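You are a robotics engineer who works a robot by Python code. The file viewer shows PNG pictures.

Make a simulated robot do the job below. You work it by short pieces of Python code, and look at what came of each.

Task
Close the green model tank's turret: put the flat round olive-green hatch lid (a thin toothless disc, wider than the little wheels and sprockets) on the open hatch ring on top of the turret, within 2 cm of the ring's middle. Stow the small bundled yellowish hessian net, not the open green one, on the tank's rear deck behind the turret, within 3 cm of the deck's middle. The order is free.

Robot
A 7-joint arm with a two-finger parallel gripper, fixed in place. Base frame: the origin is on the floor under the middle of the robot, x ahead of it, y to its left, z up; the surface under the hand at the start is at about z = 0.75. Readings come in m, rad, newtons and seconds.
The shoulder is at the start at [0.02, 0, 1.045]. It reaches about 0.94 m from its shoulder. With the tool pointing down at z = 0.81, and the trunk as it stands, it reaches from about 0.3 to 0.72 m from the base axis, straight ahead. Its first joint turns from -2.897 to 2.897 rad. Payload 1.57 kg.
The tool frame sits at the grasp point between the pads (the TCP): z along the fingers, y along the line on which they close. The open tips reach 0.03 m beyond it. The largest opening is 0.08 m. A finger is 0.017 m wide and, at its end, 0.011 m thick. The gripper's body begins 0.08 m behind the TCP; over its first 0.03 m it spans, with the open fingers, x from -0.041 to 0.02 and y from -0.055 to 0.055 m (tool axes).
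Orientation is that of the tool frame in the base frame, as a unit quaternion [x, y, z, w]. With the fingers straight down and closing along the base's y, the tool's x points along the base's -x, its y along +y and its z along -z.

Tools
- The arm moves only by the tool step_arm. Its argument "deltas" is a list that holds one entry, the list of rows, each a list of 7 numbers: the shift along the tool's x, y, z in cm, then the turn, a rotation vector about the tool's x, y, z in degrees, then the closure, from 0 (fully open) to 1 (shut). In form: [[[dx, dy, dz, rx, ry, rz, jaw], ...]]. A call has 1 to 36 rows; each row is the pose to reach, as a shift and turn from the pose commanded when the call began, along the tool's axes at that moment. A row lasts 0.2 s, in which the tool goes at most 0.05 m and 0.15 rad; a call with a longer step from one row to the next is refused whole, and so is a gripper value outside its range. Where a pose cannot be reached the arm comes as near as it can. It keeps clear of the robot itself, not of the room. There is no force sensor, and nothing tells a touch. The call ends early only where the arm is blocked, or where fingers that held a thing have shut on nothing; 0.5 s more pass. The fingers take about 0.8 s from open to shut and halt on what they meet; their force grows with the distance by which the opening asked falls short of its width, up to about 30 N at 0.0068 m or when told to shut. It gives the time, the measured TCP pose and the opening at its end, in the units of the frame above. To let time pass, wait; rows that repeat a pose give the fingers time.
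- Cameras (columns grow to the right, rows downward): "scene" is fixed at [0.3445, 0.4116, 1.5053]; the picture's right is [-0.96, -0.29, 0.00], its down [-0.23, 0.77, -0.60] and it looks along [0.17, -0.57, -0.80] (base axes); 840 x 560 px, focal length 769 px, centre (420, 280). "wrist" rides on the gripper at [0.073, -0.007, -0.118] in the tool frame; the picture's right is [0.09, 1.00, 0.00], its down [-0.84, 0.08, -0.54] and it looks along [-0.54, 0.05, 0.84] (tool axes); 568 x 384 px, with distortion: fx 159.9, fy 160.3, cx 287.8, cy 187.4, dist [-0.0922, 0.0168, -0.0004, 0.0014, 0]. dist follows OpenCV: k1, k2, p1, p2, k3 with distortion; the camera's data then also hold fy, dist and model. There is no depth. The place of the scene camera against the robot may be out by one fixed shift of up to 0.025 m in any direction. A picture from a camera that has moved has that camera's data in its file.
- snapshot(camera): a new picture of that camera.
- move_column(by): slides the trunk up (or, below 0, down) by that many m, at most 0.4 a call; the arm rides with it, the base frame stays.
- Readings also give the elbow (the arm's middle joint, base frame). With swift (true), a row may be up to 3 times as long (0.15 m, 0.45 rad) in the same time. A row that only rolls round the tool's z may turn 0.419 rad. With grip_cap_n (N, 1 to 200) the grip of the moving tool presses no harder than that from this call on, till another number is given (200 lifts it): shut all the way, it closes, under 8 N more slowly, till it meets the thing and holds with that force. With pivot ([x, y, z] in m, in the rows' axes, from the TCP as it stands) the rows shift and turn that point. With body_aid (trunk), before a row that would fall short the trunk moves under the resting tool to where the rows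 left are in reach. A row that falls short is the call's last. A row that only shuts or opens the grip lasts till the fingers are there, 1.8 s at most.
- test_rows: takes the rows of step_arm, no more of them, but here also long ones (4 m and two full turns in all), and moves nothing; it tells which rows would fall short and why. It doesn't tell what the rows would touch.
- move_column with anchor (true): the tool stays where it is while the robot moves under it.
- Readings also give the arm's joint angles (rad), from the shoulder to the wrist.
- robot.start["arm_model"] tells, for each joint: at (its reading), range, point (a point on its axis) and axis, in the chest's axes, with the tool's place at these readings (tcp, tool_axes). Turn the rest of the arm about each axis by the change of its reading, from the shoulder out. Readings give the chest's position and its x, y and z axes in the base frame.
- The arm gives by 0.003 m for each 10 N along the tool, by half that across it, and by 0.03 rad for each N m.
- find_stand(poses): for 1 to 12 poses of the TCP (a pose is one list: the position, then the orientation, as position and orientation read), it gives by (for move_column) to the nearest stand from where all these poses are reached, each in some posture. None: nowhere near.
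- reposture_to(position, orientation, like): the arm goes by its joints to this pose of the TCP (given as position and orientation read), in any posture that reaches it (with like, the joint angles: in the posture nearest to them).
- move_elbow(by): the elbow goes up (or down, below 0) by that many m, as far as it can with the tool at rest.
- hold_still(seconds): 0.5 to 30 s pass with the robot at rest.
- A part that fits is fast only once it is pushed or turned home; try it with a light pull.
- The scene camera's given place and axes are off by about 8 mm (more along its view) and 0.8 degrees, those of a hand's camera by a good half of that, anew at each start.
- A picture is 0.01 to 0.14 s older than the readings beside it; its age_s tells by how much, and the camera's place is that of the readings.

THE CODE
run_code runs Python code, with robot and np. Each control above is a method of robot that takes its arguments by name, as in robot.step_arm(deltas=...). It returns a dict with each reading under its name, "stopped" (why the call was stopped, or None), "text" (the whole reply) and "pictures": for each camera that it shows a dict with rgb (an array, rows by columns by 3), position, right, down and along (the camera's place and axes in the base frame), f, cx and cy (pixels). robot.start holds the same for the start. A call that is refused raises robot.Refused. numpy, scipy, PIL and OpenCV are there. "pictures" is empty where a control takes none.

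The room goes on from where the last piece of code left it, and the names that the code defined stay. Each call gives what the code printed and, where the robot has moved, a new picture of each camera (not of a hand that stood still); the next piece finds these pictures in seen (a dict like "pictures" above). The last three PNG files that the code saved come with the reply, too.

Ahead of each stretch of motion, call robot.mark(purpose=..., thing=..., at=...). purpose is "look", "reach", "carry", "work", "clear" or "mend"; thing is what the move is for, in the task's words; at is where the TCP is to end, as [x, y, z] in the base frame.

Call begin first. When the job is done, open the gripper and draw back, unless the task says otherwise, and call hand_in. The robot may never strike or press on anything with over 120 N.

Request:
begin()

```text
The code runs in /workdir/runs/start0.
clock: 0.0
position: [0.5188, -0.052, 0.9873]
orientation: [0.0, 1.0, 0.0, 0.0]
finger_gap: 0.0799
joint angles: [0.148, 0.424, 0.059, 1.676, -0.028, 1.042, -0.08]
elbow: [0.1985, -0.0237, 1.3554]
trunk travel left (down, up): [-0.06, 0.055]
chest position: [0.0006, 0.0007, 1.0446]
chest axes: [[1.0, 0.0, 0.0], [0.0, 1.0, 0.0], [0.0, 0.0, 1.0]]
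at 0 s; pictures: scene, wrist
```

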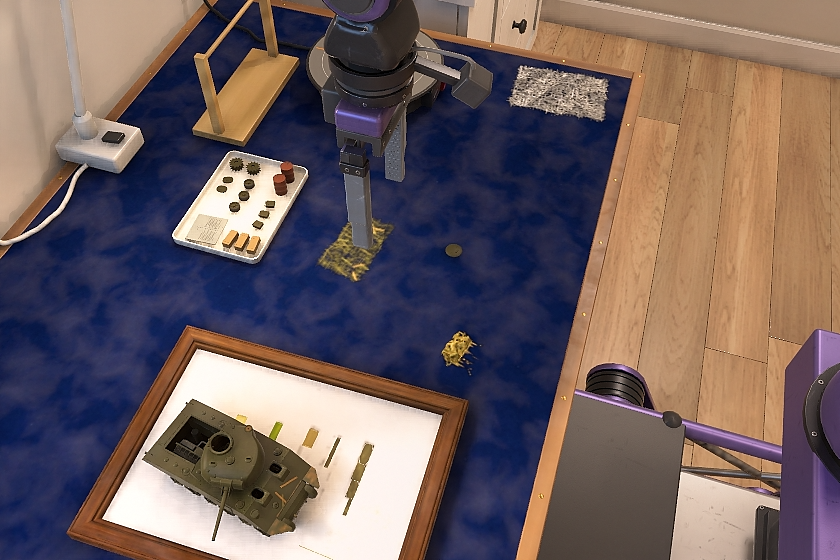

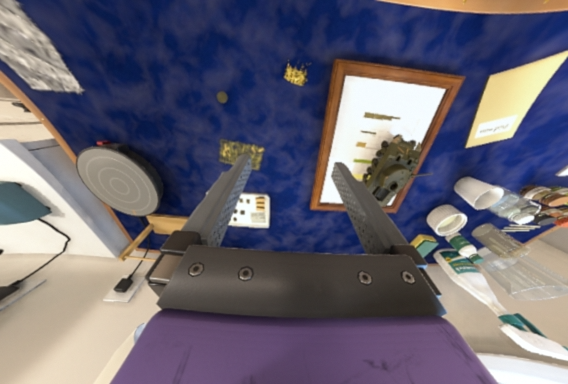

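```python
from PIL import Image
import cv2
s=robot.start
print({k:v for k,v in s.items() if k not in('pictures',)})
for n,p in s['pictures'].items():
    print(n,{k:v for k,v in p.items() if k!='rgb'})
P0=s['pictures']
def crop(p,x0,y0,x1,y1,k,name):
    im=Image.fromarray(p['rgb']).crop((x0,y0,x1,y1)).resize(((x1-x0)*k,(y1-y0)*k),Image.BICUBIC); im.save(name)
crop(P0['scene'],130,380,350,560,5,'a.png')
crop(P0['scene'],400,220,520,390,6,'b.png')
crop(P0['scene'],160,140,330,280,6,'c.png')
```

```text
{'stopped': None, 'text': 'clock: 0.0\nposition: [0.5188, -0.052, 0.9873]\norientation: [0.0, 1.0, 0.0, 0.0]\nfinger_gap: 0.0799\njoint angles: [0.148, 0.424, 0.059, 1.676, -0.028, 1.042, -0.08]\nelbow: [0.1985, -0.0237, 1.3554]\ntrunk travel left (down, up): [-0.06, 0.055]\nchest position: [0.0006, 0.0007, 1.0446]\nchest axes: [[1.0, 0.0, 0.0], [0.0, 1.0, 0.0], [0.0, 0.0, 1.0]]', 'clock': 0.0, 'position': [0.5188, -0.052, 0.9873], 'orientation': [0.0, 1.0, 0.0, 0.0], 'finger_gap': 0.0799, 'joint angles': [0.148, 0.424, 0.059, 1.676, -0.028, 1.042, -0.08], 'elbow': [0.1985, -0.0237, 1.3554], 'trunk travel left (down, up)': [-0.06, 0.055], 'chest position': [0.0006, 0.0007, 1.0446], 'chest axes': [[1.0, 0.0, 0.0], [0.0, 1.0, 0.0], [0.0, 0.0, 1.0]], 'arm_model': {'at': [0.14905, 0.42429, 0.05934, 1.67639, -0.02845, 1.04161, -0.08063], 'range': [[-2.86234, 2.86234], [-1.46608, 2.05949], [-2.56563, 2.56563], [0.03491, 2.56563], [-2.86234, 2.86234], [-2.00713, 2.00713], [-3.00197, 3.00197]], 'point': [[0.02, 0.0, -0.15], [0.02, 0.0, 0.0], [0.064, -0.0066, 0.0984], [0.1993, -0.0248, 0.3133], [0.3137, -0.035, 0.2878], [0.5185, -0.0516, 0.1677], [0.5185, -0.0516, 0.0977]], 'axis': [[0.0, 0.0, -1.0], [0.1485, 0.9889, 0.0], [0.4072, -0.0611, 0.9113], [0.0948, 0.9952, 0.0244], [0.8605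, -0.0696, -0.5047], [0.0805, 0.9968, -0.0001], [0.0001, -0.0002, -1.0]], 'slides': [False, False, False, False, False, False, False], 'tcp': [0.5185, -0.0516, -0.0573], 'tool_axes': [[-1.0, -0.0001, -0.0001], [-0.0001, 1.0, -0.0002], [0.0001, -0.0002, -1.0]]}}
scene {'position': array([0.3445, 0.4116, 1.5053]), 'right': array([-0.9566, -0.2913,  0.    ]), 'down': array([-0.2332,  0.7658, -0.5993]), 'along': array([ 0.1746, -0.5733, -0.8005]), 'f': 769.3, 'cx': 420.0, 'cy': 280.0, 'age_s': 0.104}
wrist {'position': array([ 0.4452, -0.0584,  1.1029]), 'right': array([-9.400e-02,  9.955e-01, -2.000e-04]), 'down': array([0.8362, 0.079 , 0.5428]), 'along': array([ 0.5404,  0.0508, -0.8399]), 'f': 159.9, 'cx': 287.8, 'cy': 187.4, 'fy': 160.3, 'dist': array([-0.0922,  0.0168, -0.0004,  0.0014,  0.    ]), 'model': 'radial', 'age_s': 0.109}
at 0 s; pictures: a.png, b.png, c.png
```

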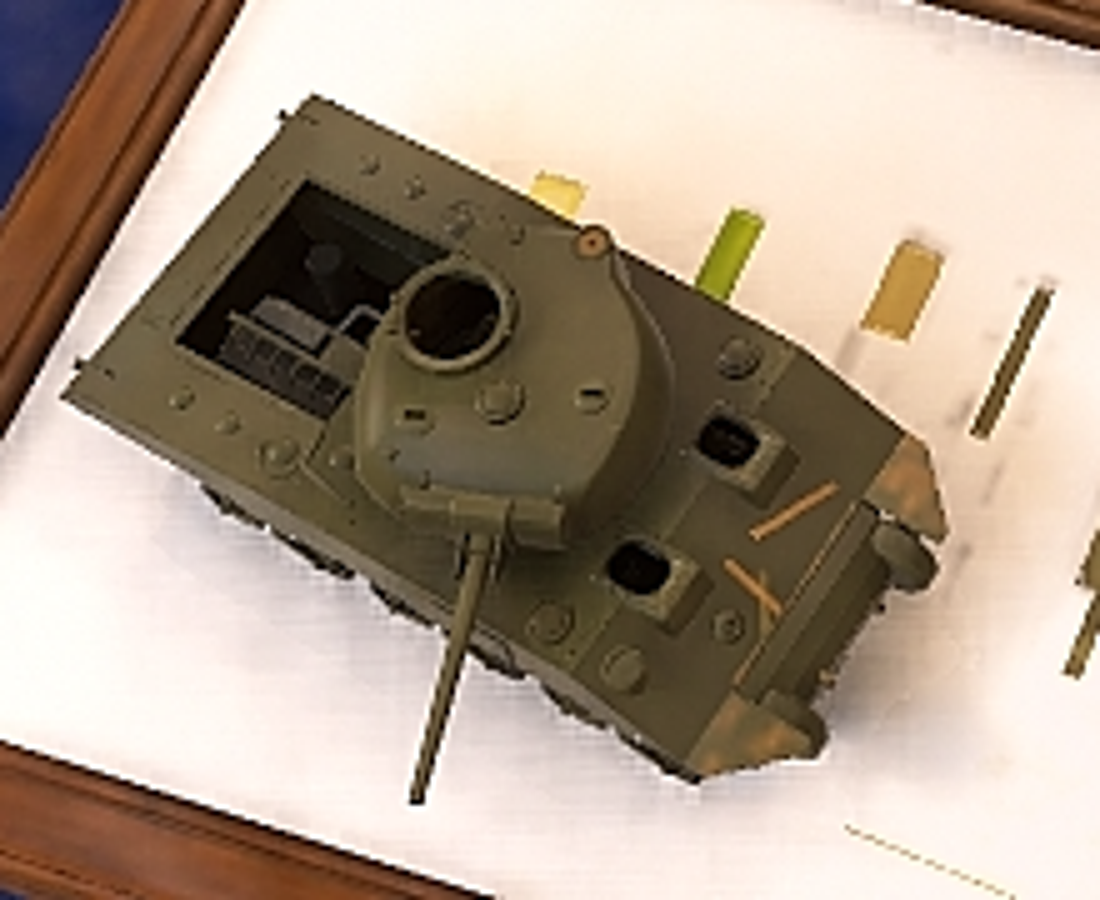

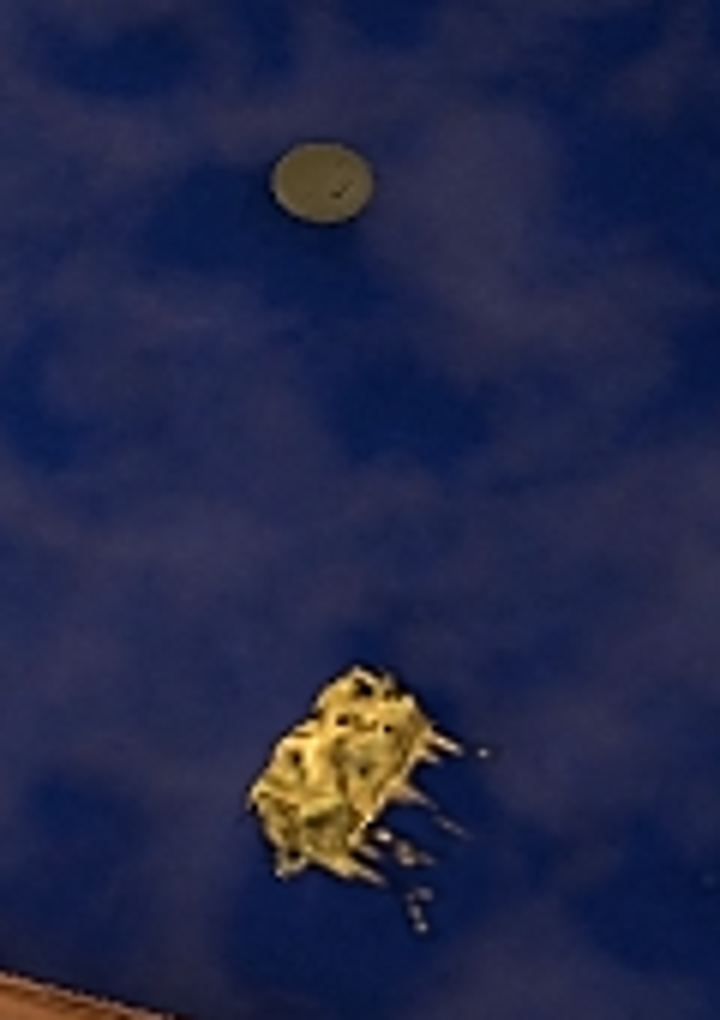

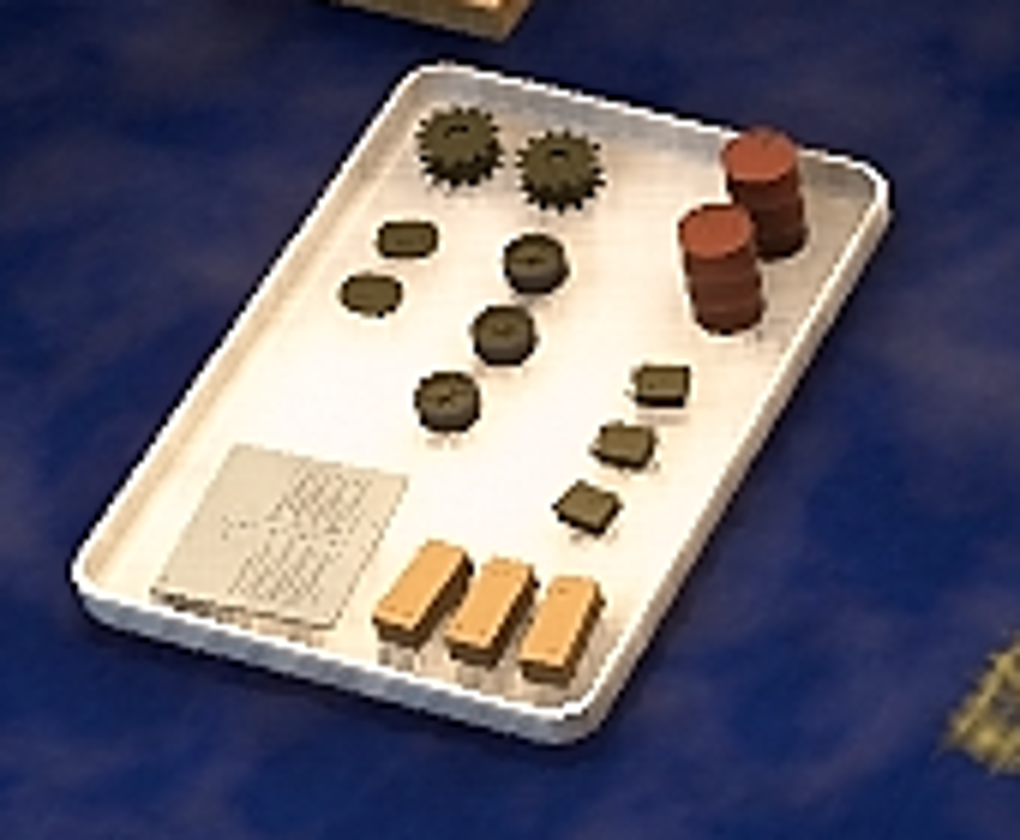

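```python
def ray(p,u,v):
    if 'dist' in p:
        K=np.array([[p['f'],0,p['cx']],[0,p['fy'],p['cy']],[0,0,1]])
        xy=cv2.undistortPointsIter(np.array([[[u,v]]],float),K,np.array(p['dist'],float),None,None,(3,100,1e-9))[0,0]
    else: xy=[(u-p['cx'])/p['f'],(v-p['cy'])/p['f']]
    d=xy[0]*p['right']+xy[1]*p['down']+p['along']
    return np.array(p['position']),d/np.linalg.norm(d)
def onz(p,u,v,z):
    o,d=ray(p,u,v); return o+d*(z-o[2])/d[2]
def proj(p,X):
    X=np.array(X)-p['position']; c=np.array([X@p['right'],X@p['down'],X@p['along']])
    if 'dist' in p:
        K=np.array([[p['f'],0,p['cx']],[0,p['fy'],p['cy']],[0,0,1]])
        return cv2.projectPoints(c[None],np.zeros(3),np.zeros(3),K,np.array(p['dist'],float))[0][0,0]
    return np.array([p['cx']+p['f']*c[0]/c[2],p['cy']+p['f']*c[1]/c[2]])
def tri(*rs):
    A=np.zeros((3,3));b=np.zeros(3)
    for o,d in rs:
        M=np.eye(3)-np.outer(d,d);A+=M;b+=M@o
    X=np.linalg.solve(A,b)
    return X,[float(np.linalg.norm(np.cross(X-o,d))) for o,d in rs]
np.set_printoptions(precision=4,suppress=True)
S=P0['scene'];W=P0['wrist']
for n,a,b in [('lid',(453.8,250.3),(222.5,97.5)),('net',(457,349),(296,74)),('frame c1',(467,401),(335,59)),('frame c2',(187,325),(310,209.5)),('green net',(355,251),(242,154))]:
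    print(n,onz(S,*a,0.75),onz(W,*b,0.75),tri(ray(S,*a),ray(W,*b)))
crop(W,300,40,480,230,5,'a.png')
crop(W,190,40,330,180,6,'b.png')
crop(S,140,390,270,500,8,'c.png')
```

```text
lid [ 0.4821 -0.1866  0.75  ] [ 0.4726 -0.1869  0.75  ] (array([ 0.4767, -0.1842,  0.7545]), [0.004634468471833838, 0.004634468471833979])
net [ 0.4397 -0.0469  0.75  ] [ 0.4214 -0.0456  0.75  ] (array([ 0.4303, -0.0435,  0.7601]), [0.008564451850578947, 0.008564451850579118])
frame c1 [0.4116 0.0143 0.75  ] [0.39   0.0216 0.75  ] (array([0.4015, 0.0203, 0.7675]), [0.009092605265647228, 0.009092605265647322])
frame c2 [0.7519 0.0136 0.75  ] [0.7419 0.034  0.75  ] (array([0.734 , 0.0279, 0.7695]), [0.00684656057149783, 0.006846560571498115])
green net [ 0.601  -0.1492  0.75  ] [ 0.5899 -0.1526  0.75  ] (array([ 0.6008, -0.1575,  0.736 ]), [0.004798631637397766, 0.004798631637397826])
at 0 s; pictures: a.png, b.png, c.png
```

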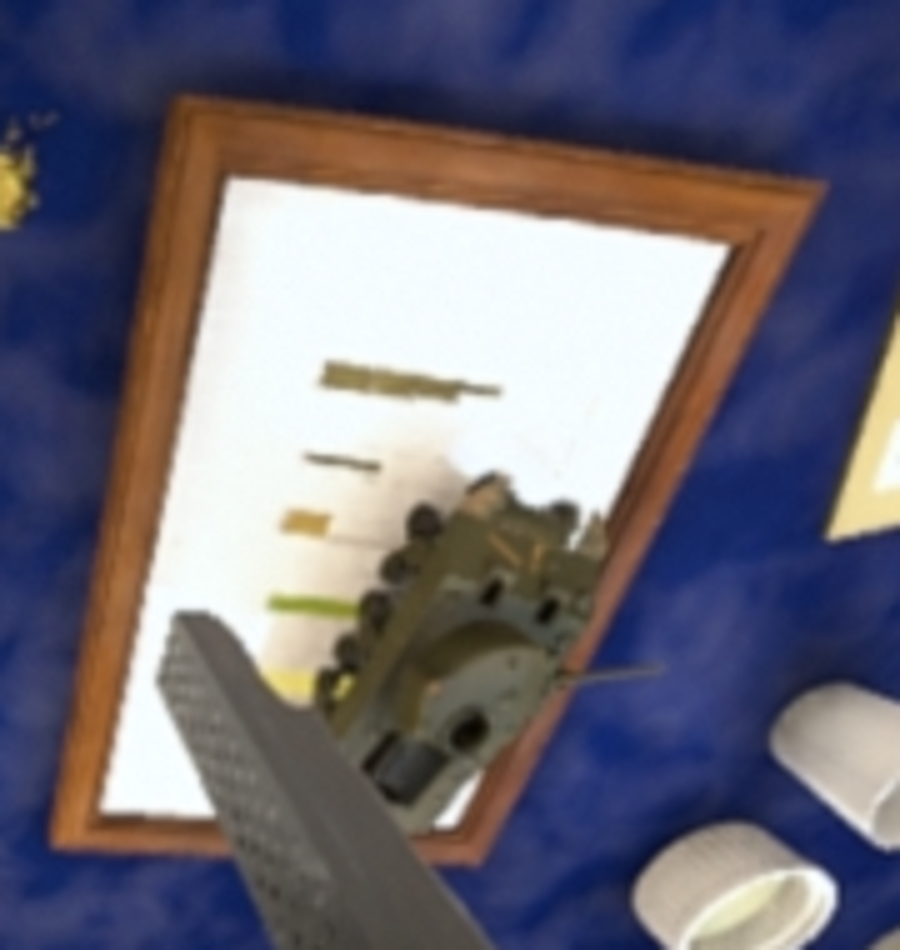

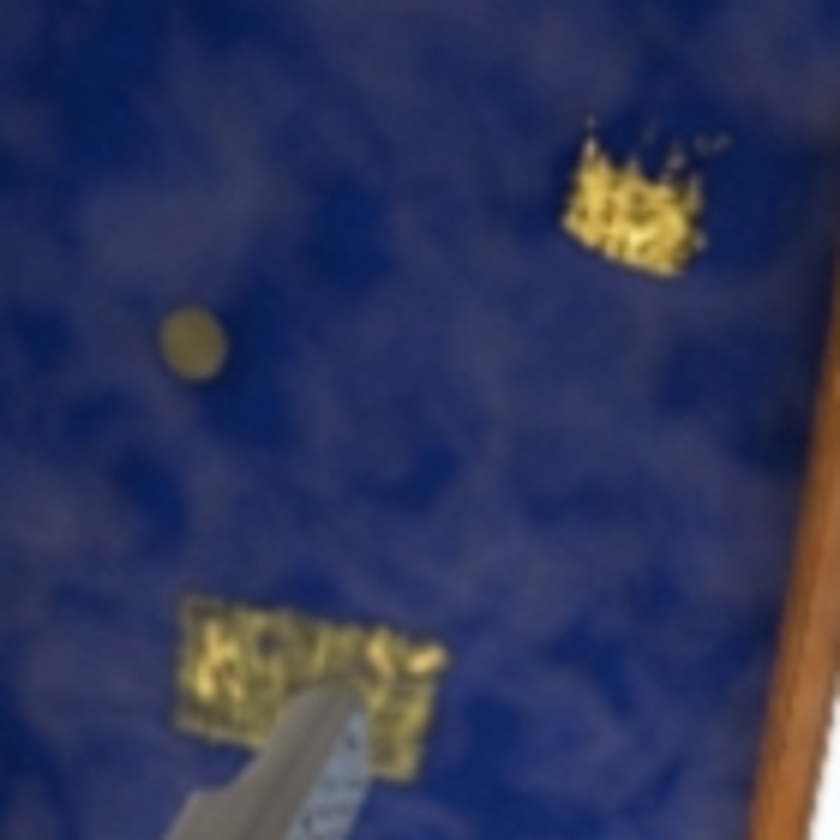

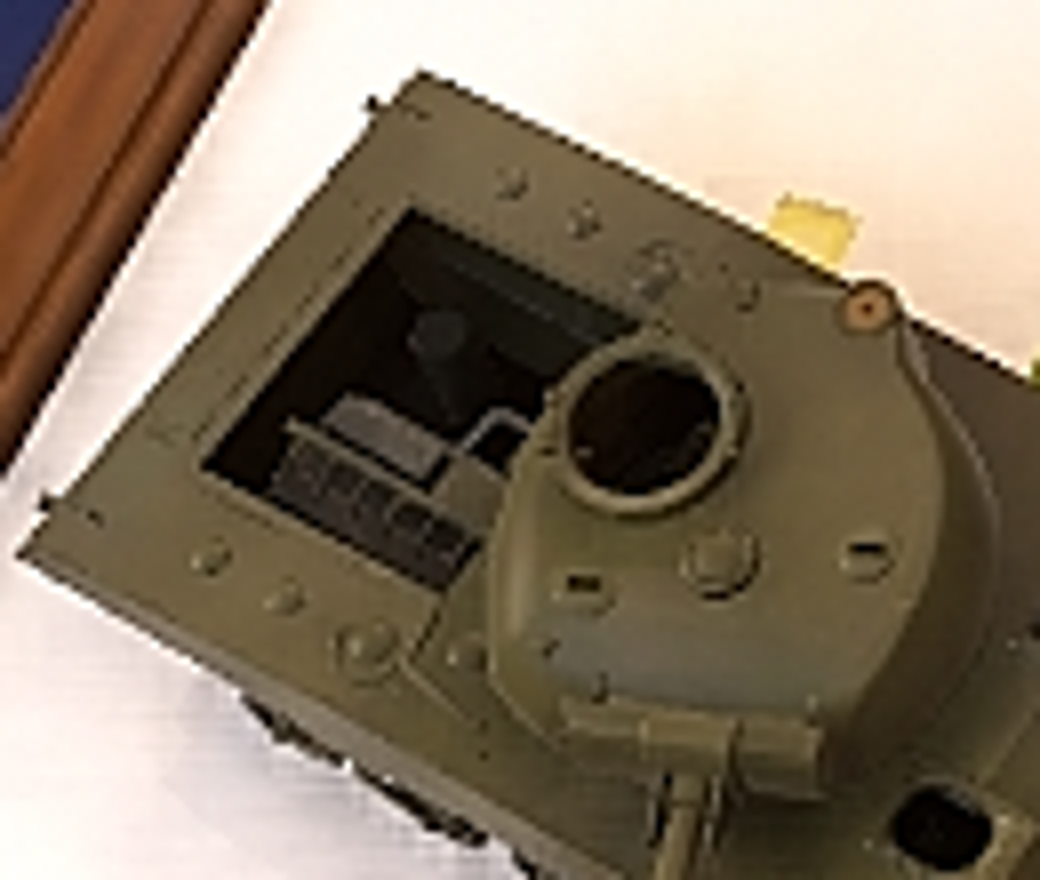

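```python
from PIL import ImageDraw
from scipy.spatial.transform import Rotation as Rot
def overlay(p,box,k,pts,name,lines=[]):
    x0,y0,x1,y1=box
    im=Image.fromarray(p['rgb']).crop(box).resize(((x1-x0)*k,(y1-y0)*k),Image.BICUBIC)
    d=ImageDraw.Draw(im)
    f=lambda X:tuple((proj(p,X)+0.5-[x0,y0])*k)
    for X in pts:
        u,v=f(X); d.ellipse((u-3,v-3,u+3,v+3),outline=(255,0,0),width=2)
    for L in lines: d.line([f(X) for X in L],fill=(0,255,255),width=1)
    im.save(name)
T=np.array(s['position']);R0=Rot.from_quat(s['orientation']).as_matrix()
tips=[T+R0@np.array([a,sg*b,0.03]) for a in(-.0085,.0085) for b in (0.04,0.051) for sg in (-1,1)]
overlay(S,(320,120,430,270),7,tips,'a.png')
overlay(W,(180,130,400,270),5,tips,'b.png')
for n,a,b in [('ring',(220.2,442.2),(393.3,186)),('ant',(248.1,427.9),(386,177.3)),('muzzle',(213,540),(432,173.5)),('hatchL',(275,467.7),(397.7,158)),('hatchR',(257.3,493),(409,161.3))]:
    print(n,tri(ray(S,*a),ray(W,*b)))
for n,a in dict(r1=(192,398.3),r2=(142,459),h1=(190.7,415.3),h2=(164.5,447.8),h3=(195,463.8)).items(): print(n,onz(S,*a,0.815))
```

```text
ring (array([0.6027, 0.1725, 0.8391]), [0.009857845415765077, 0.00985784541576523])
ant (array([0.5856, 0.15  , 0.836 ]), [0.009383959822462078, 0.009383959822462186])
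muzzle (array([0.5709, 0.254 , 0.8299]), [0.010792158599097218, 0.010792158599097343])
hatchL (array([0.5507, 0.1716, 0.8164]), [0.010101836799320049, 0.010101836799319931])
hatchR (array([0.5555, 0.1994, 0.8169]), [0.010947180424952341, 0.010947180424952374])
r1 [0.671  0.1261 0.815 ]
r2 [0.6867 0.1987 0.815 ]
h1 [0.6636 0.1435 0.815 ]
h2 [0.6717 0.1822 0.815 ]
h3 [0.6361 0.1884 0.815 ]
at 0 s; pictures: a.png, b.png
```

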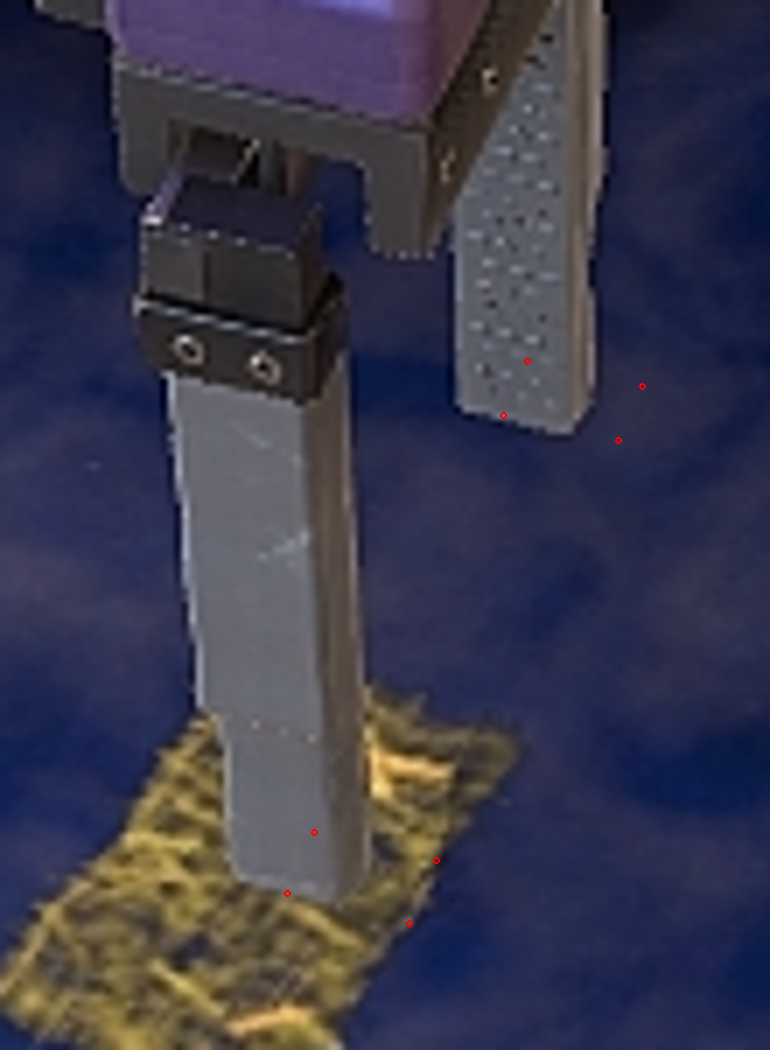

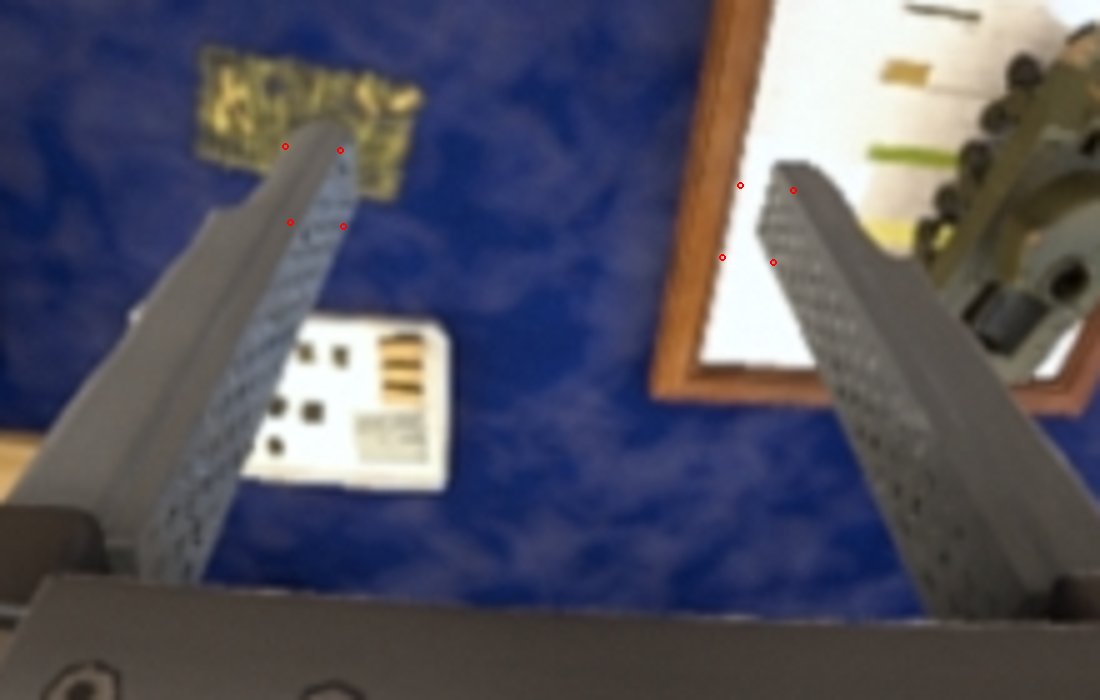

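```python
def projN(p,X):
    X=np.asarray(X,float)-p['position']; c=np.stack([X@p['right'],X@p['down'],X@p['along']],-1)
    x=c[...,0]/c[...,2];y=c[...,1]/c[...,2]
    if 'dist' in p:
        k1,k2,p1,p2,k3=p['dist'];r2=x*x+y*y;m=1+k1*r2+k2*r2*r2+k3*r2**3
        x,y=x*m+2*p1*x*y+p2*(r2+2*x*x),y*m+p1*(r2+2*y*y)+2*p2*x*y
    return np.stack([p['cx']+p['f']*x,p['cy']+p.get('fy',p['f'])*y],-1)
def ortho(p,c,half,z,n=800,grid=0.01,raw=False):
    # up = +x, left = +y
    t=np.linspace(half,-half,n)
    X=np.stack(np.broadcast_arrays(c[0]+t[:,None],c[1]+t[None,:],z),-1)
    uv=projN(p,X).astype(np.float32)
    a=cv2.remap(p['rgb'],uv[...,0],uv[...,1],cv2.INTER_CUBIC)
    if raw: return a
    im=Image.fromarray(a);d=ImageDraw.Draw(im,'RGBA')
    for g in np.arange(np.ceil((c[0]-half)/grid),(c[0]+half)/grid):
        v=(c[0]+half-g*grid)/(2*half)*(n-1); d.line((0,v,n,v),fill=(0,255,255,60)); d.text((2,v),'%.3f'%(g*grid),fill=(255,0,0))
    for g in np.arange(np.ceil((c[1]-half)/grid),(c[1]+half)/grid):
        u=(c[1]+half-g*grid)/(2*half)*(n-1); d.line((u,0,u,n),fill=(0,255,255,60)); d.text((u,2),'%.3f'%(g*grid),fill=(255,0,0))
    return im
def side(ims,name):
    w=sum(i.width for i in ims);o=Image.new('RGB',(w,max(i.height for i in ims)));x=0
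    for i in ims:o.paste(i,(x,0));x+=i.width
    o.save(name)
side([ortho(S,(0.435,-0.045),0.05,0.755,600),ortho(W,(0.425,-0.045),0.05,0.755,600)],'a.png')
ortho(S,(0.61,0.175),0.11,0.815,1000).save('b.png')
```

```text
at 0 s; pictures: a.png, b.png
```

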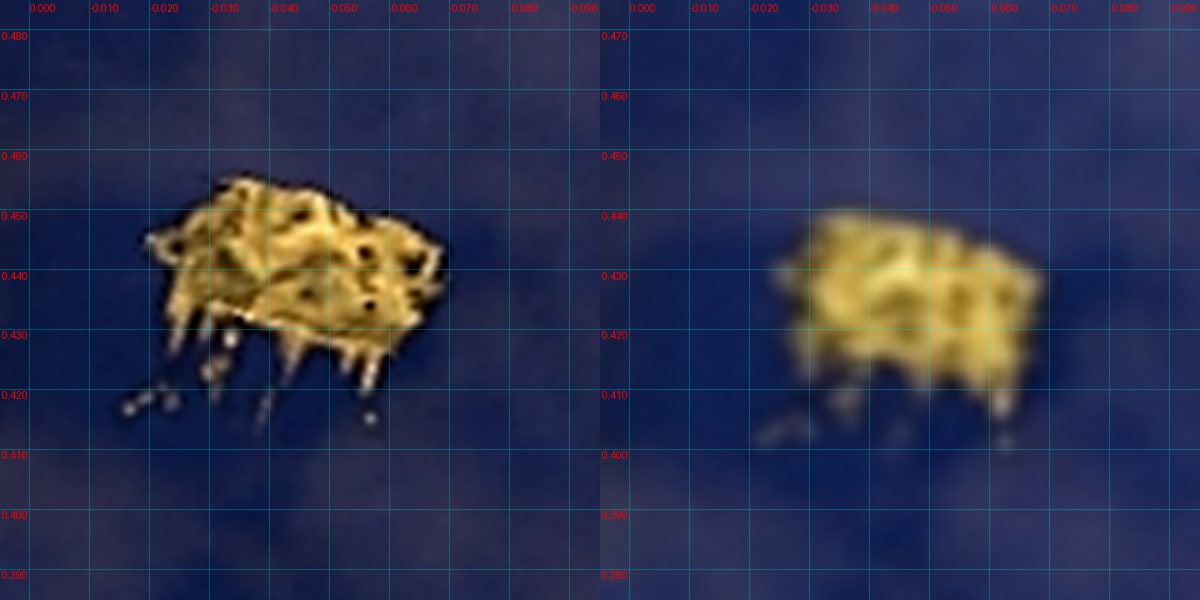

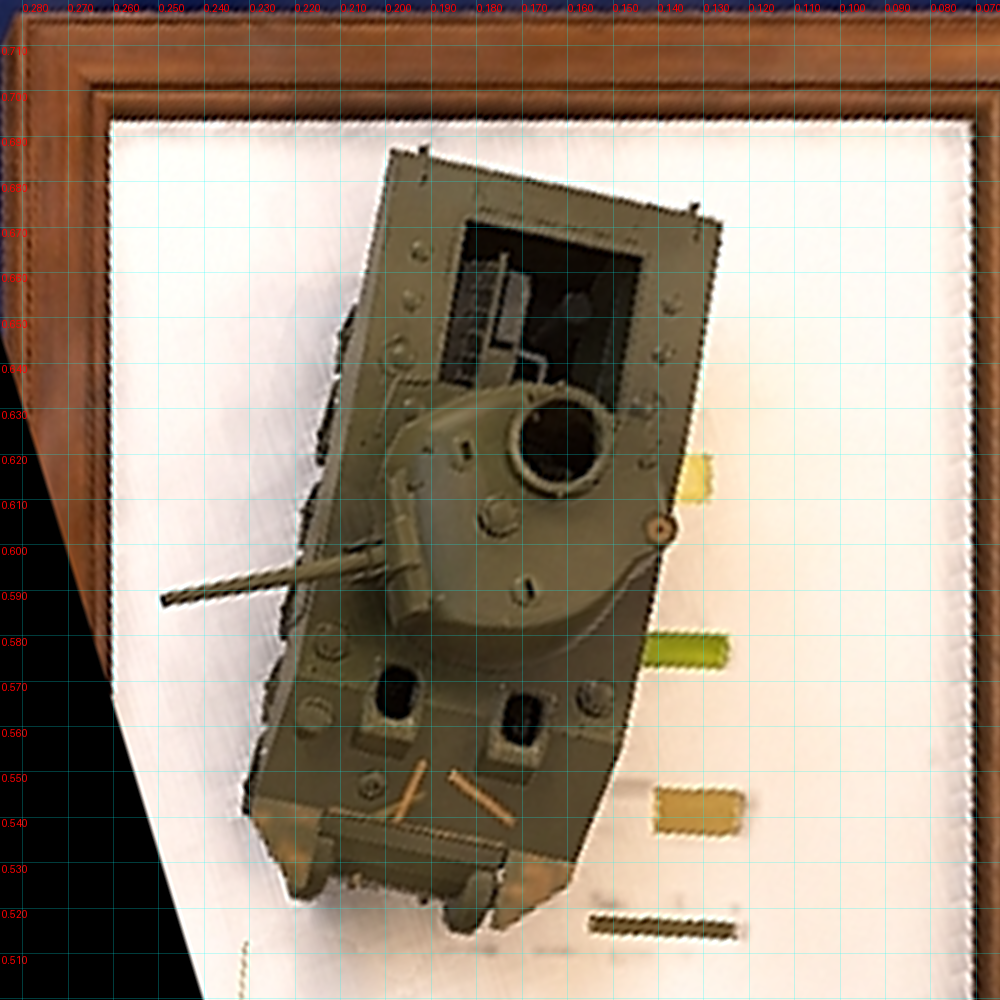

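```python
from scipy.spatial.transform import Slerp
from scipy.interpolate import CubicSpline
RD=Rot.from_quat([0,1,0,0])
def Ryaw(a): return Rot.from_euler('z',a,degrees=True)*RD
cmd=dict(p=np.array(s['position']),R=RD,j=0.0)
jaw=lambda g:float(np.clip(1-g/0.08,0,1))
def rows_for(poses):
    Ri=cmd['R'].inv()
    return [[*map(float,Ri.apply(p-cmd['p'])*100),*map(float,(Ri*R).as_rotvec(degrees=True)),float(j)] for p,R,j in poses]
def path(p,R=None,j=None,via=[],v=0.2,n=None):
    # Bezier from the commanded pose through control points, eased in and out
    R=cmd['R'] if R is None else R; j=cmd['j'] if j is None else j
    C=np.array([cmd['p'],*via,p],float)
    from math import comb
    t=np.linspace(0,1,400);m=len(C)-1
    B=sum(comb(m,i)*(t**i*(1-t)**(m-i))[:,None]*C[i] for i in range(m+1))
    L=np.r_[0,np.cumsum(np.linalg.norm(np.diff(B,axis=0),axis=1))]+t*1e-9
    ang=(cmd['R'].inv()*R).magnitude()
    if n is None: n=int(max(2,np.ceil(1.5*L[-1]/(v*0.2)),np.ceil(1.5*ang/0.14)))
    sl=Slerp([0,1],Rot.concatenate([cmd['R'],R]));out=[]
    for k in range(1,n+1):
        u=k/n;e=3*u*u-2*u**3
        out.append((np.array([np.interp(e*L[-1],L,B[:,i]) for i in range(3)]),sl(min(e,1)),cmd['j']+(j-cmd['j'])*e))
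    return out
LOG=[dict(r=s,W=W,S=S)]
def run(poses,**kw):
    r=robot.step_arm(deltas=[rows_for(poses)],**kw)
    cmd.update(p=poses[-1][0],R=poses[-1][1],j=poses[-1][2])
    print(r['text']);print('stopped',r['stopped'],'cmd',cmd['p'],'err mm',(np.array(r['position'])-cmd['p'])*1e3)
    w=robot.snapshot(camera='wrist')['pictures']['wrist'];sc=robot.snapshot(camera='scene')['pictures']['scene']
    LOG.append(dict(r=r,W=w,S=sc))
    return r
print(robot.test_rows(deltas=[rows_for([(np.array([0.429,-0.047,0.84]),Ryaw(-14),.2),(np.array([0.429,-0.047,0.78]),Ryaw(-14),.2),(np.array([0.5,0.05,0.92]),Ryaw(-14),.2),(np.array([0.65,0.16,0.91]),Ryaw(-14),.2),(np.array([0.655,0.175,0.84]),Ryaw(30),.2)])])['text'])
robot.mark(purpose='reach',thing='bundled yellowish hessian net',at=[0.429,-0.047,0.783])
r=run(path([0.429,-0.047,0.835],Ryaw(-14),jaw(0.066),via=[[0.429,-0.047,0.92]]))
```

```text
every row is in reach
clock: 1.9
position: [0.4285, -0.0464, 0.8358]
orientation: [0.121, 0.993, 0.0, 0.001]
finger_gap: 0.0661
joint angles: [0.113, 0.497, 0.0, 2.115, 0.0, 0.529, 0.129]
elbow: [0.2226, -0.0219, 1.3451]
joints allow a turn about the tool's z of: [3.84, -4.014]
trunk travel left (down, up): [-0.06, 0.055]
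chest position: [0.0006, 0.0007, 1.0447]
chest axes: [[1.0, 0.0, 0.0], [0.0, 1.0, -0.0001], [0.0, 0.0001, 1.0]]
stopped None cmd [ 0.429 -0.047  0.835] err mm [-0.5  0.6  0.8]
at 2 s; pictures: scene, wrist
```

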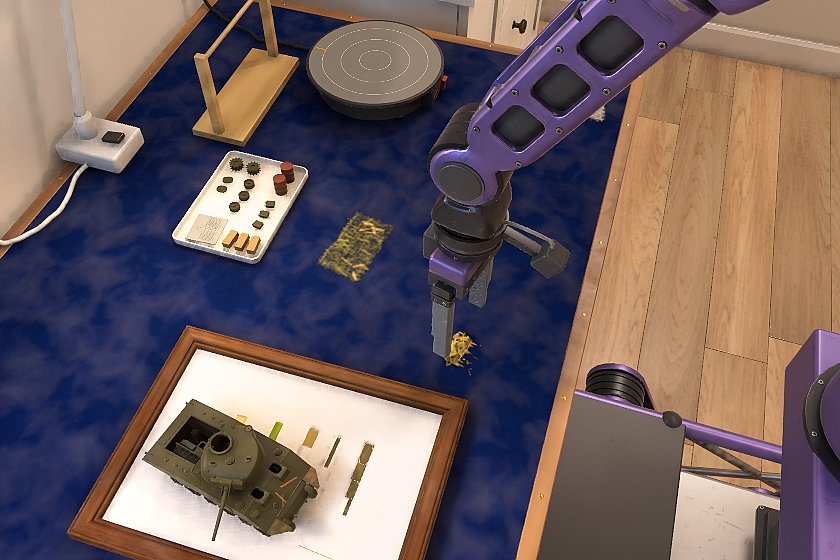

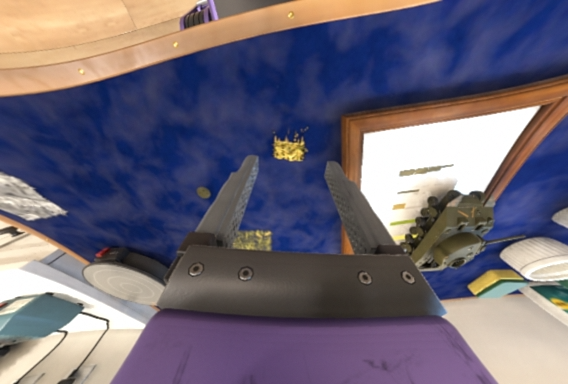

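```python
def zoom(p,box,k,step=10):
    x0,y0,x1,y1=box
    im=Image.fromarray(p['rgb']).crop(box).resize(((x1-x0)*k,(y1-y0)*k),Image.BICUBIC);d=ImageDraw.Draw(im,'RGBA')
    for u in range(-(-x0//step)*step,x1,step):
        x=(u-x0+.5)*k;d.line((x,0,x,im.height),fill=(0,255,255,50));d.text((x+1,0),str(u),fill=(255,0,0))
    for v in range(-(-y0//step)*step,y1,step):
        y=(v-y0+.5)*k;d.line((0,y,im.width,y),fill=(0,255,255,50));d.text((0,y),str(v),fill=(255,0,0))
    return im
def tiles(items,name,h=10,k=12,cols=5):
    ims=[]
    for lab,p,(u,v) in items:
        ui,vi=int(round(u)),int(round(v));im=zoom(p,(ui-h,vi-h,ui+h+1,vi+h+1),k,5);d=ImageDraw.Draw(im)
        x,y=(u-ui+h+.5)*k,(v-vi+h+.5)*k;d.ellipse((x-2,y-2,x+2,y+2),outline=(0,255,0));d.text((30,im.height-14),lab,fill=(0,255,0));ims.append(im)
    w=ims[0].width+4;o=Image.new('RGB',(w*cols,w*(-(-len(ims)//cols))))
    for i,im in enumerate(ims):o.paste(im,(i%cols*w,i//cols*w))
    o.save(name)
W1=LOG[1]['W'];S1=LOG[1]['S']
print({k:v for k,v in W1.items() if k!='rgb'})
zoom(W1,(230,115,380,190),8).save('a.png')
zoom(S1,(415,270,505,385),9).save('b.png')
obs={
'lid':{'S':(453.4,250.0),0:(221.8,97),1:(203,192.5)},
'pc1':{'S':(442,415),0:(345,75.3),1:(363.5,133.5)},
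'pc2':{'S':(197,349),0:(319.6,202.5)},
'pc3':{0:(445.3,88.6),1:(541,105.5)},
'fc1':{'S':(467,401),0:(335,59),1:(341,116)},
'n1':{'S':(541,495),1:(290.5,14.5)},
'n2':{'S':(598,241.5),1:(175,44)},
'n3':{'S':(628,125),1:(81,71)},
'muz':{'S':(213,540),0:(432,173.5),1:(526,236)},
}
tiles([(n+' '+str(k),S if k=='S' else LOG[k]['W'],uv) for n,o in obs.items() for k,uv in o.items()],'c.png')
for n in('n1','n2','n3'):print(n,onz(S,*obs[n]['S'],.755),onz(W1,*obs[n][1],.755))
```

```text
{'position': array([ 0.3551, -0.0343,  0.9513]), 'right': array([0.149 , 0.9888, 0.0002]), 'down': array([ 0.8311, -0.1253,  0.5419]), 'along': array([ 0.5359, -0.0806, -0.8404]), 'f': 159.9, 'cx': 287.8, 'cy': 187.4, 'fy': 160.3, 'dist': array([-0.0922,  0.0168, -0.0004,  0.0014,  0.    ]), 'model': 'radial', 'age_s': 0.104}
n1 [0.3127 0.0976 0.755 ] [ 0.2953 -0.0231  0.755 ]
n2 [ 0.3104 -0.2496  0.755 ] [ 0.2963 -0.1392  0.755 ]
n3 [ 0.3036 -0.4784  0.755 ] [ 0.2976 -0.2546  0.755 ]
at 2 s; pictures: a.png, b.png, c.png
```

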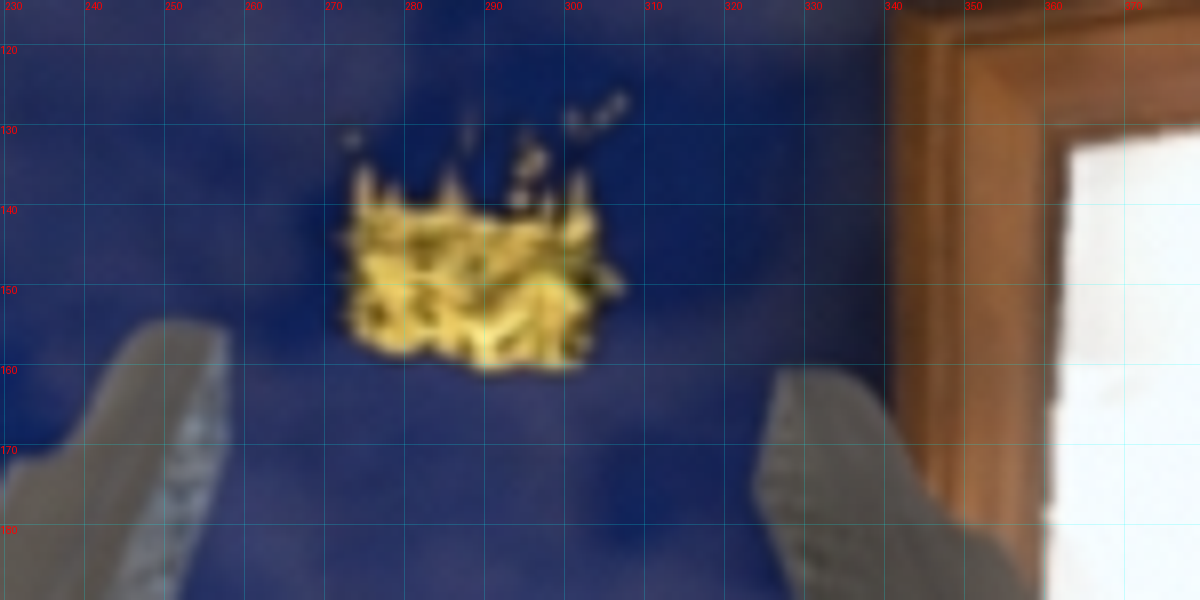

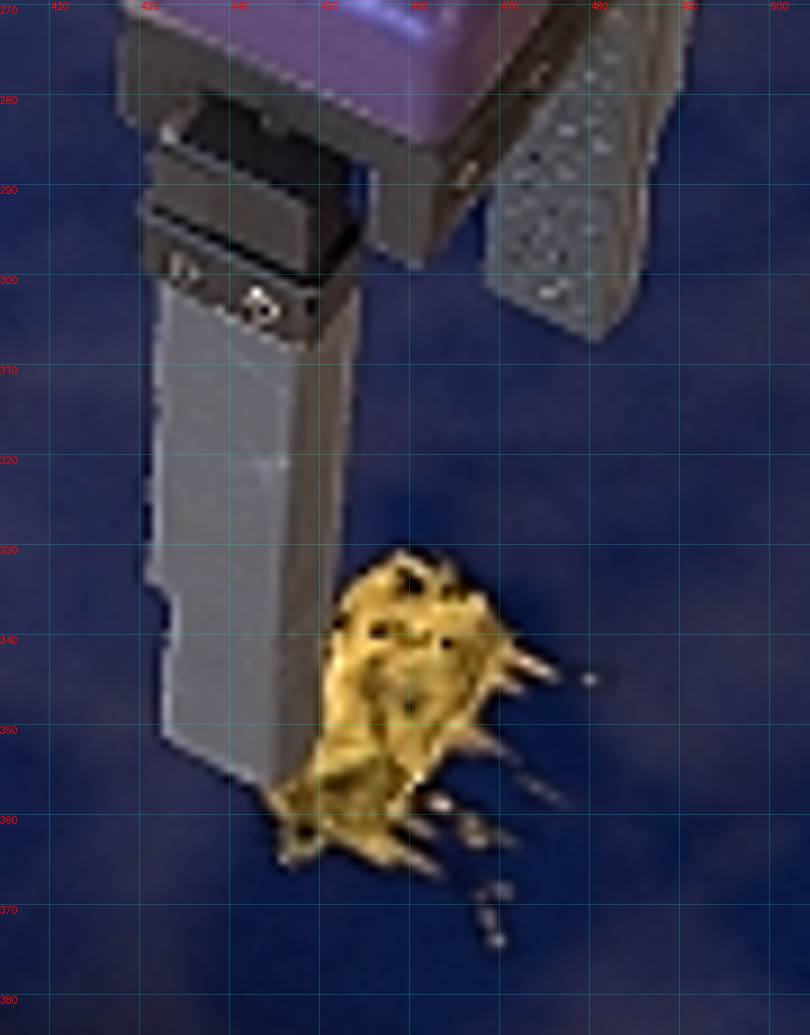

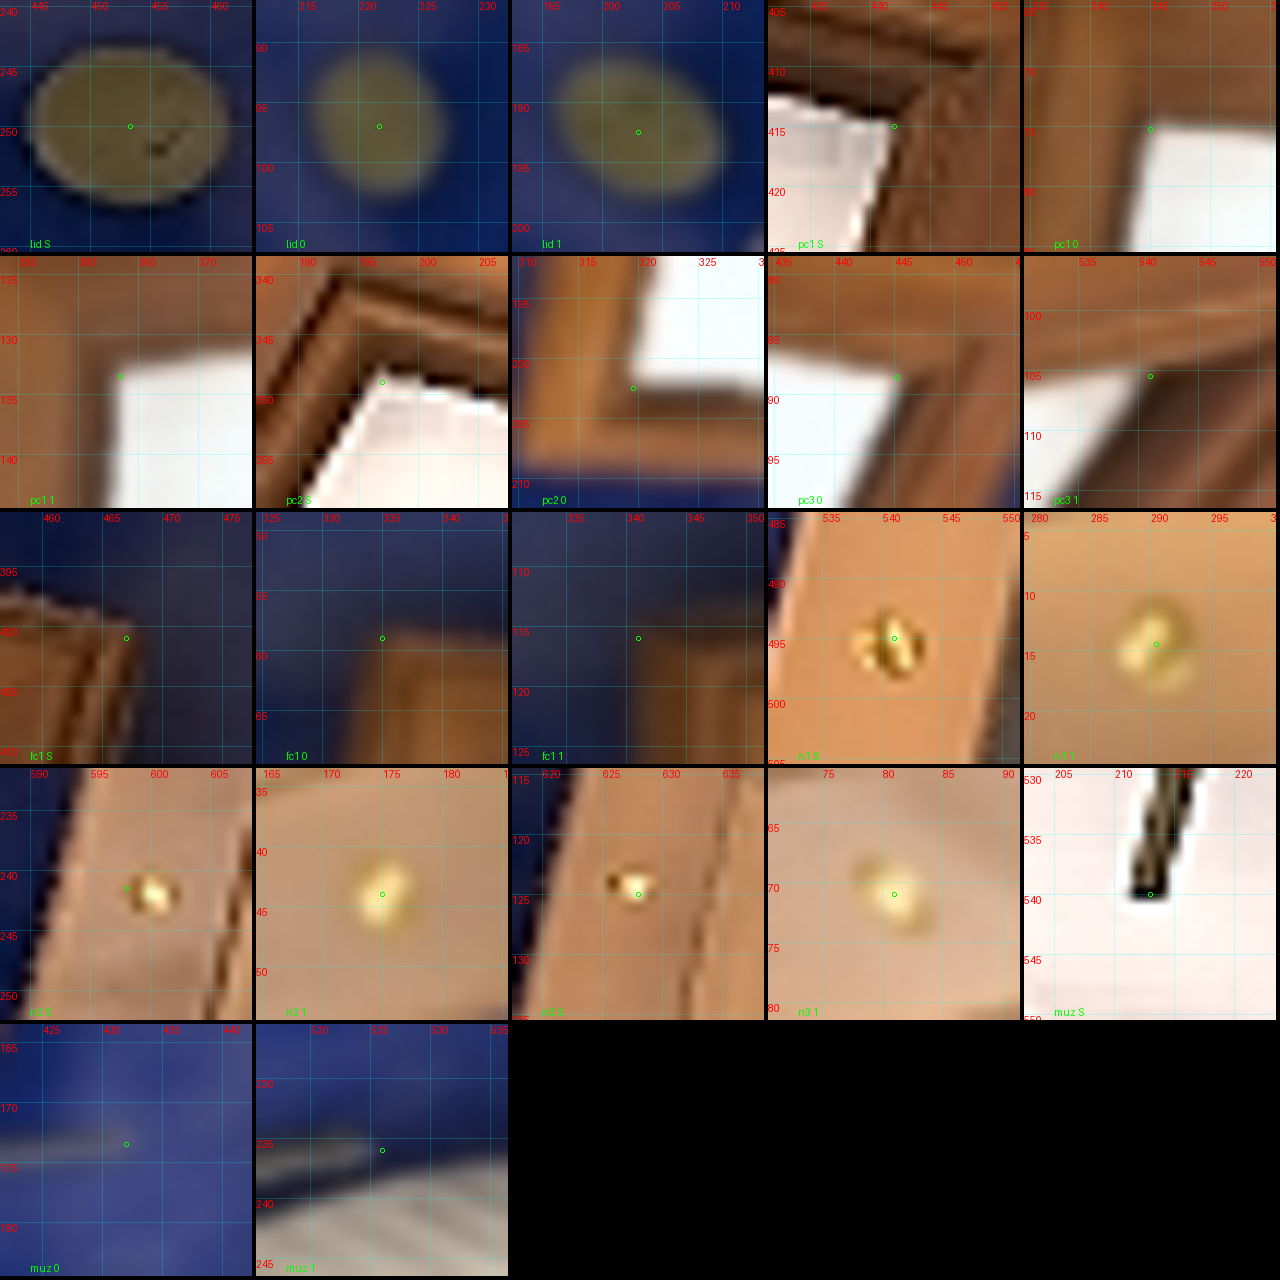

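```python
side([zoom(W,(232,145,262,185),18,5),zoom(W,(322,150,352,190),18,5)],'a.png')
side([zoom(S,(378,160,412,190),16,5),zoom(S,(345,225,379,255),16,5)],'b.png')
side([ortho(S,(0.48,-0.15),0.17,0.75,500,0.05),ortho(W,(0.48,-0.15),0.17,0.75,500,0.05),ortho(W1,(0.48,-0.15),0.17,0.75,500,0.05)],'c.png')
```

```text
at 2 s; pictures: a.png, b.png, c.png
```

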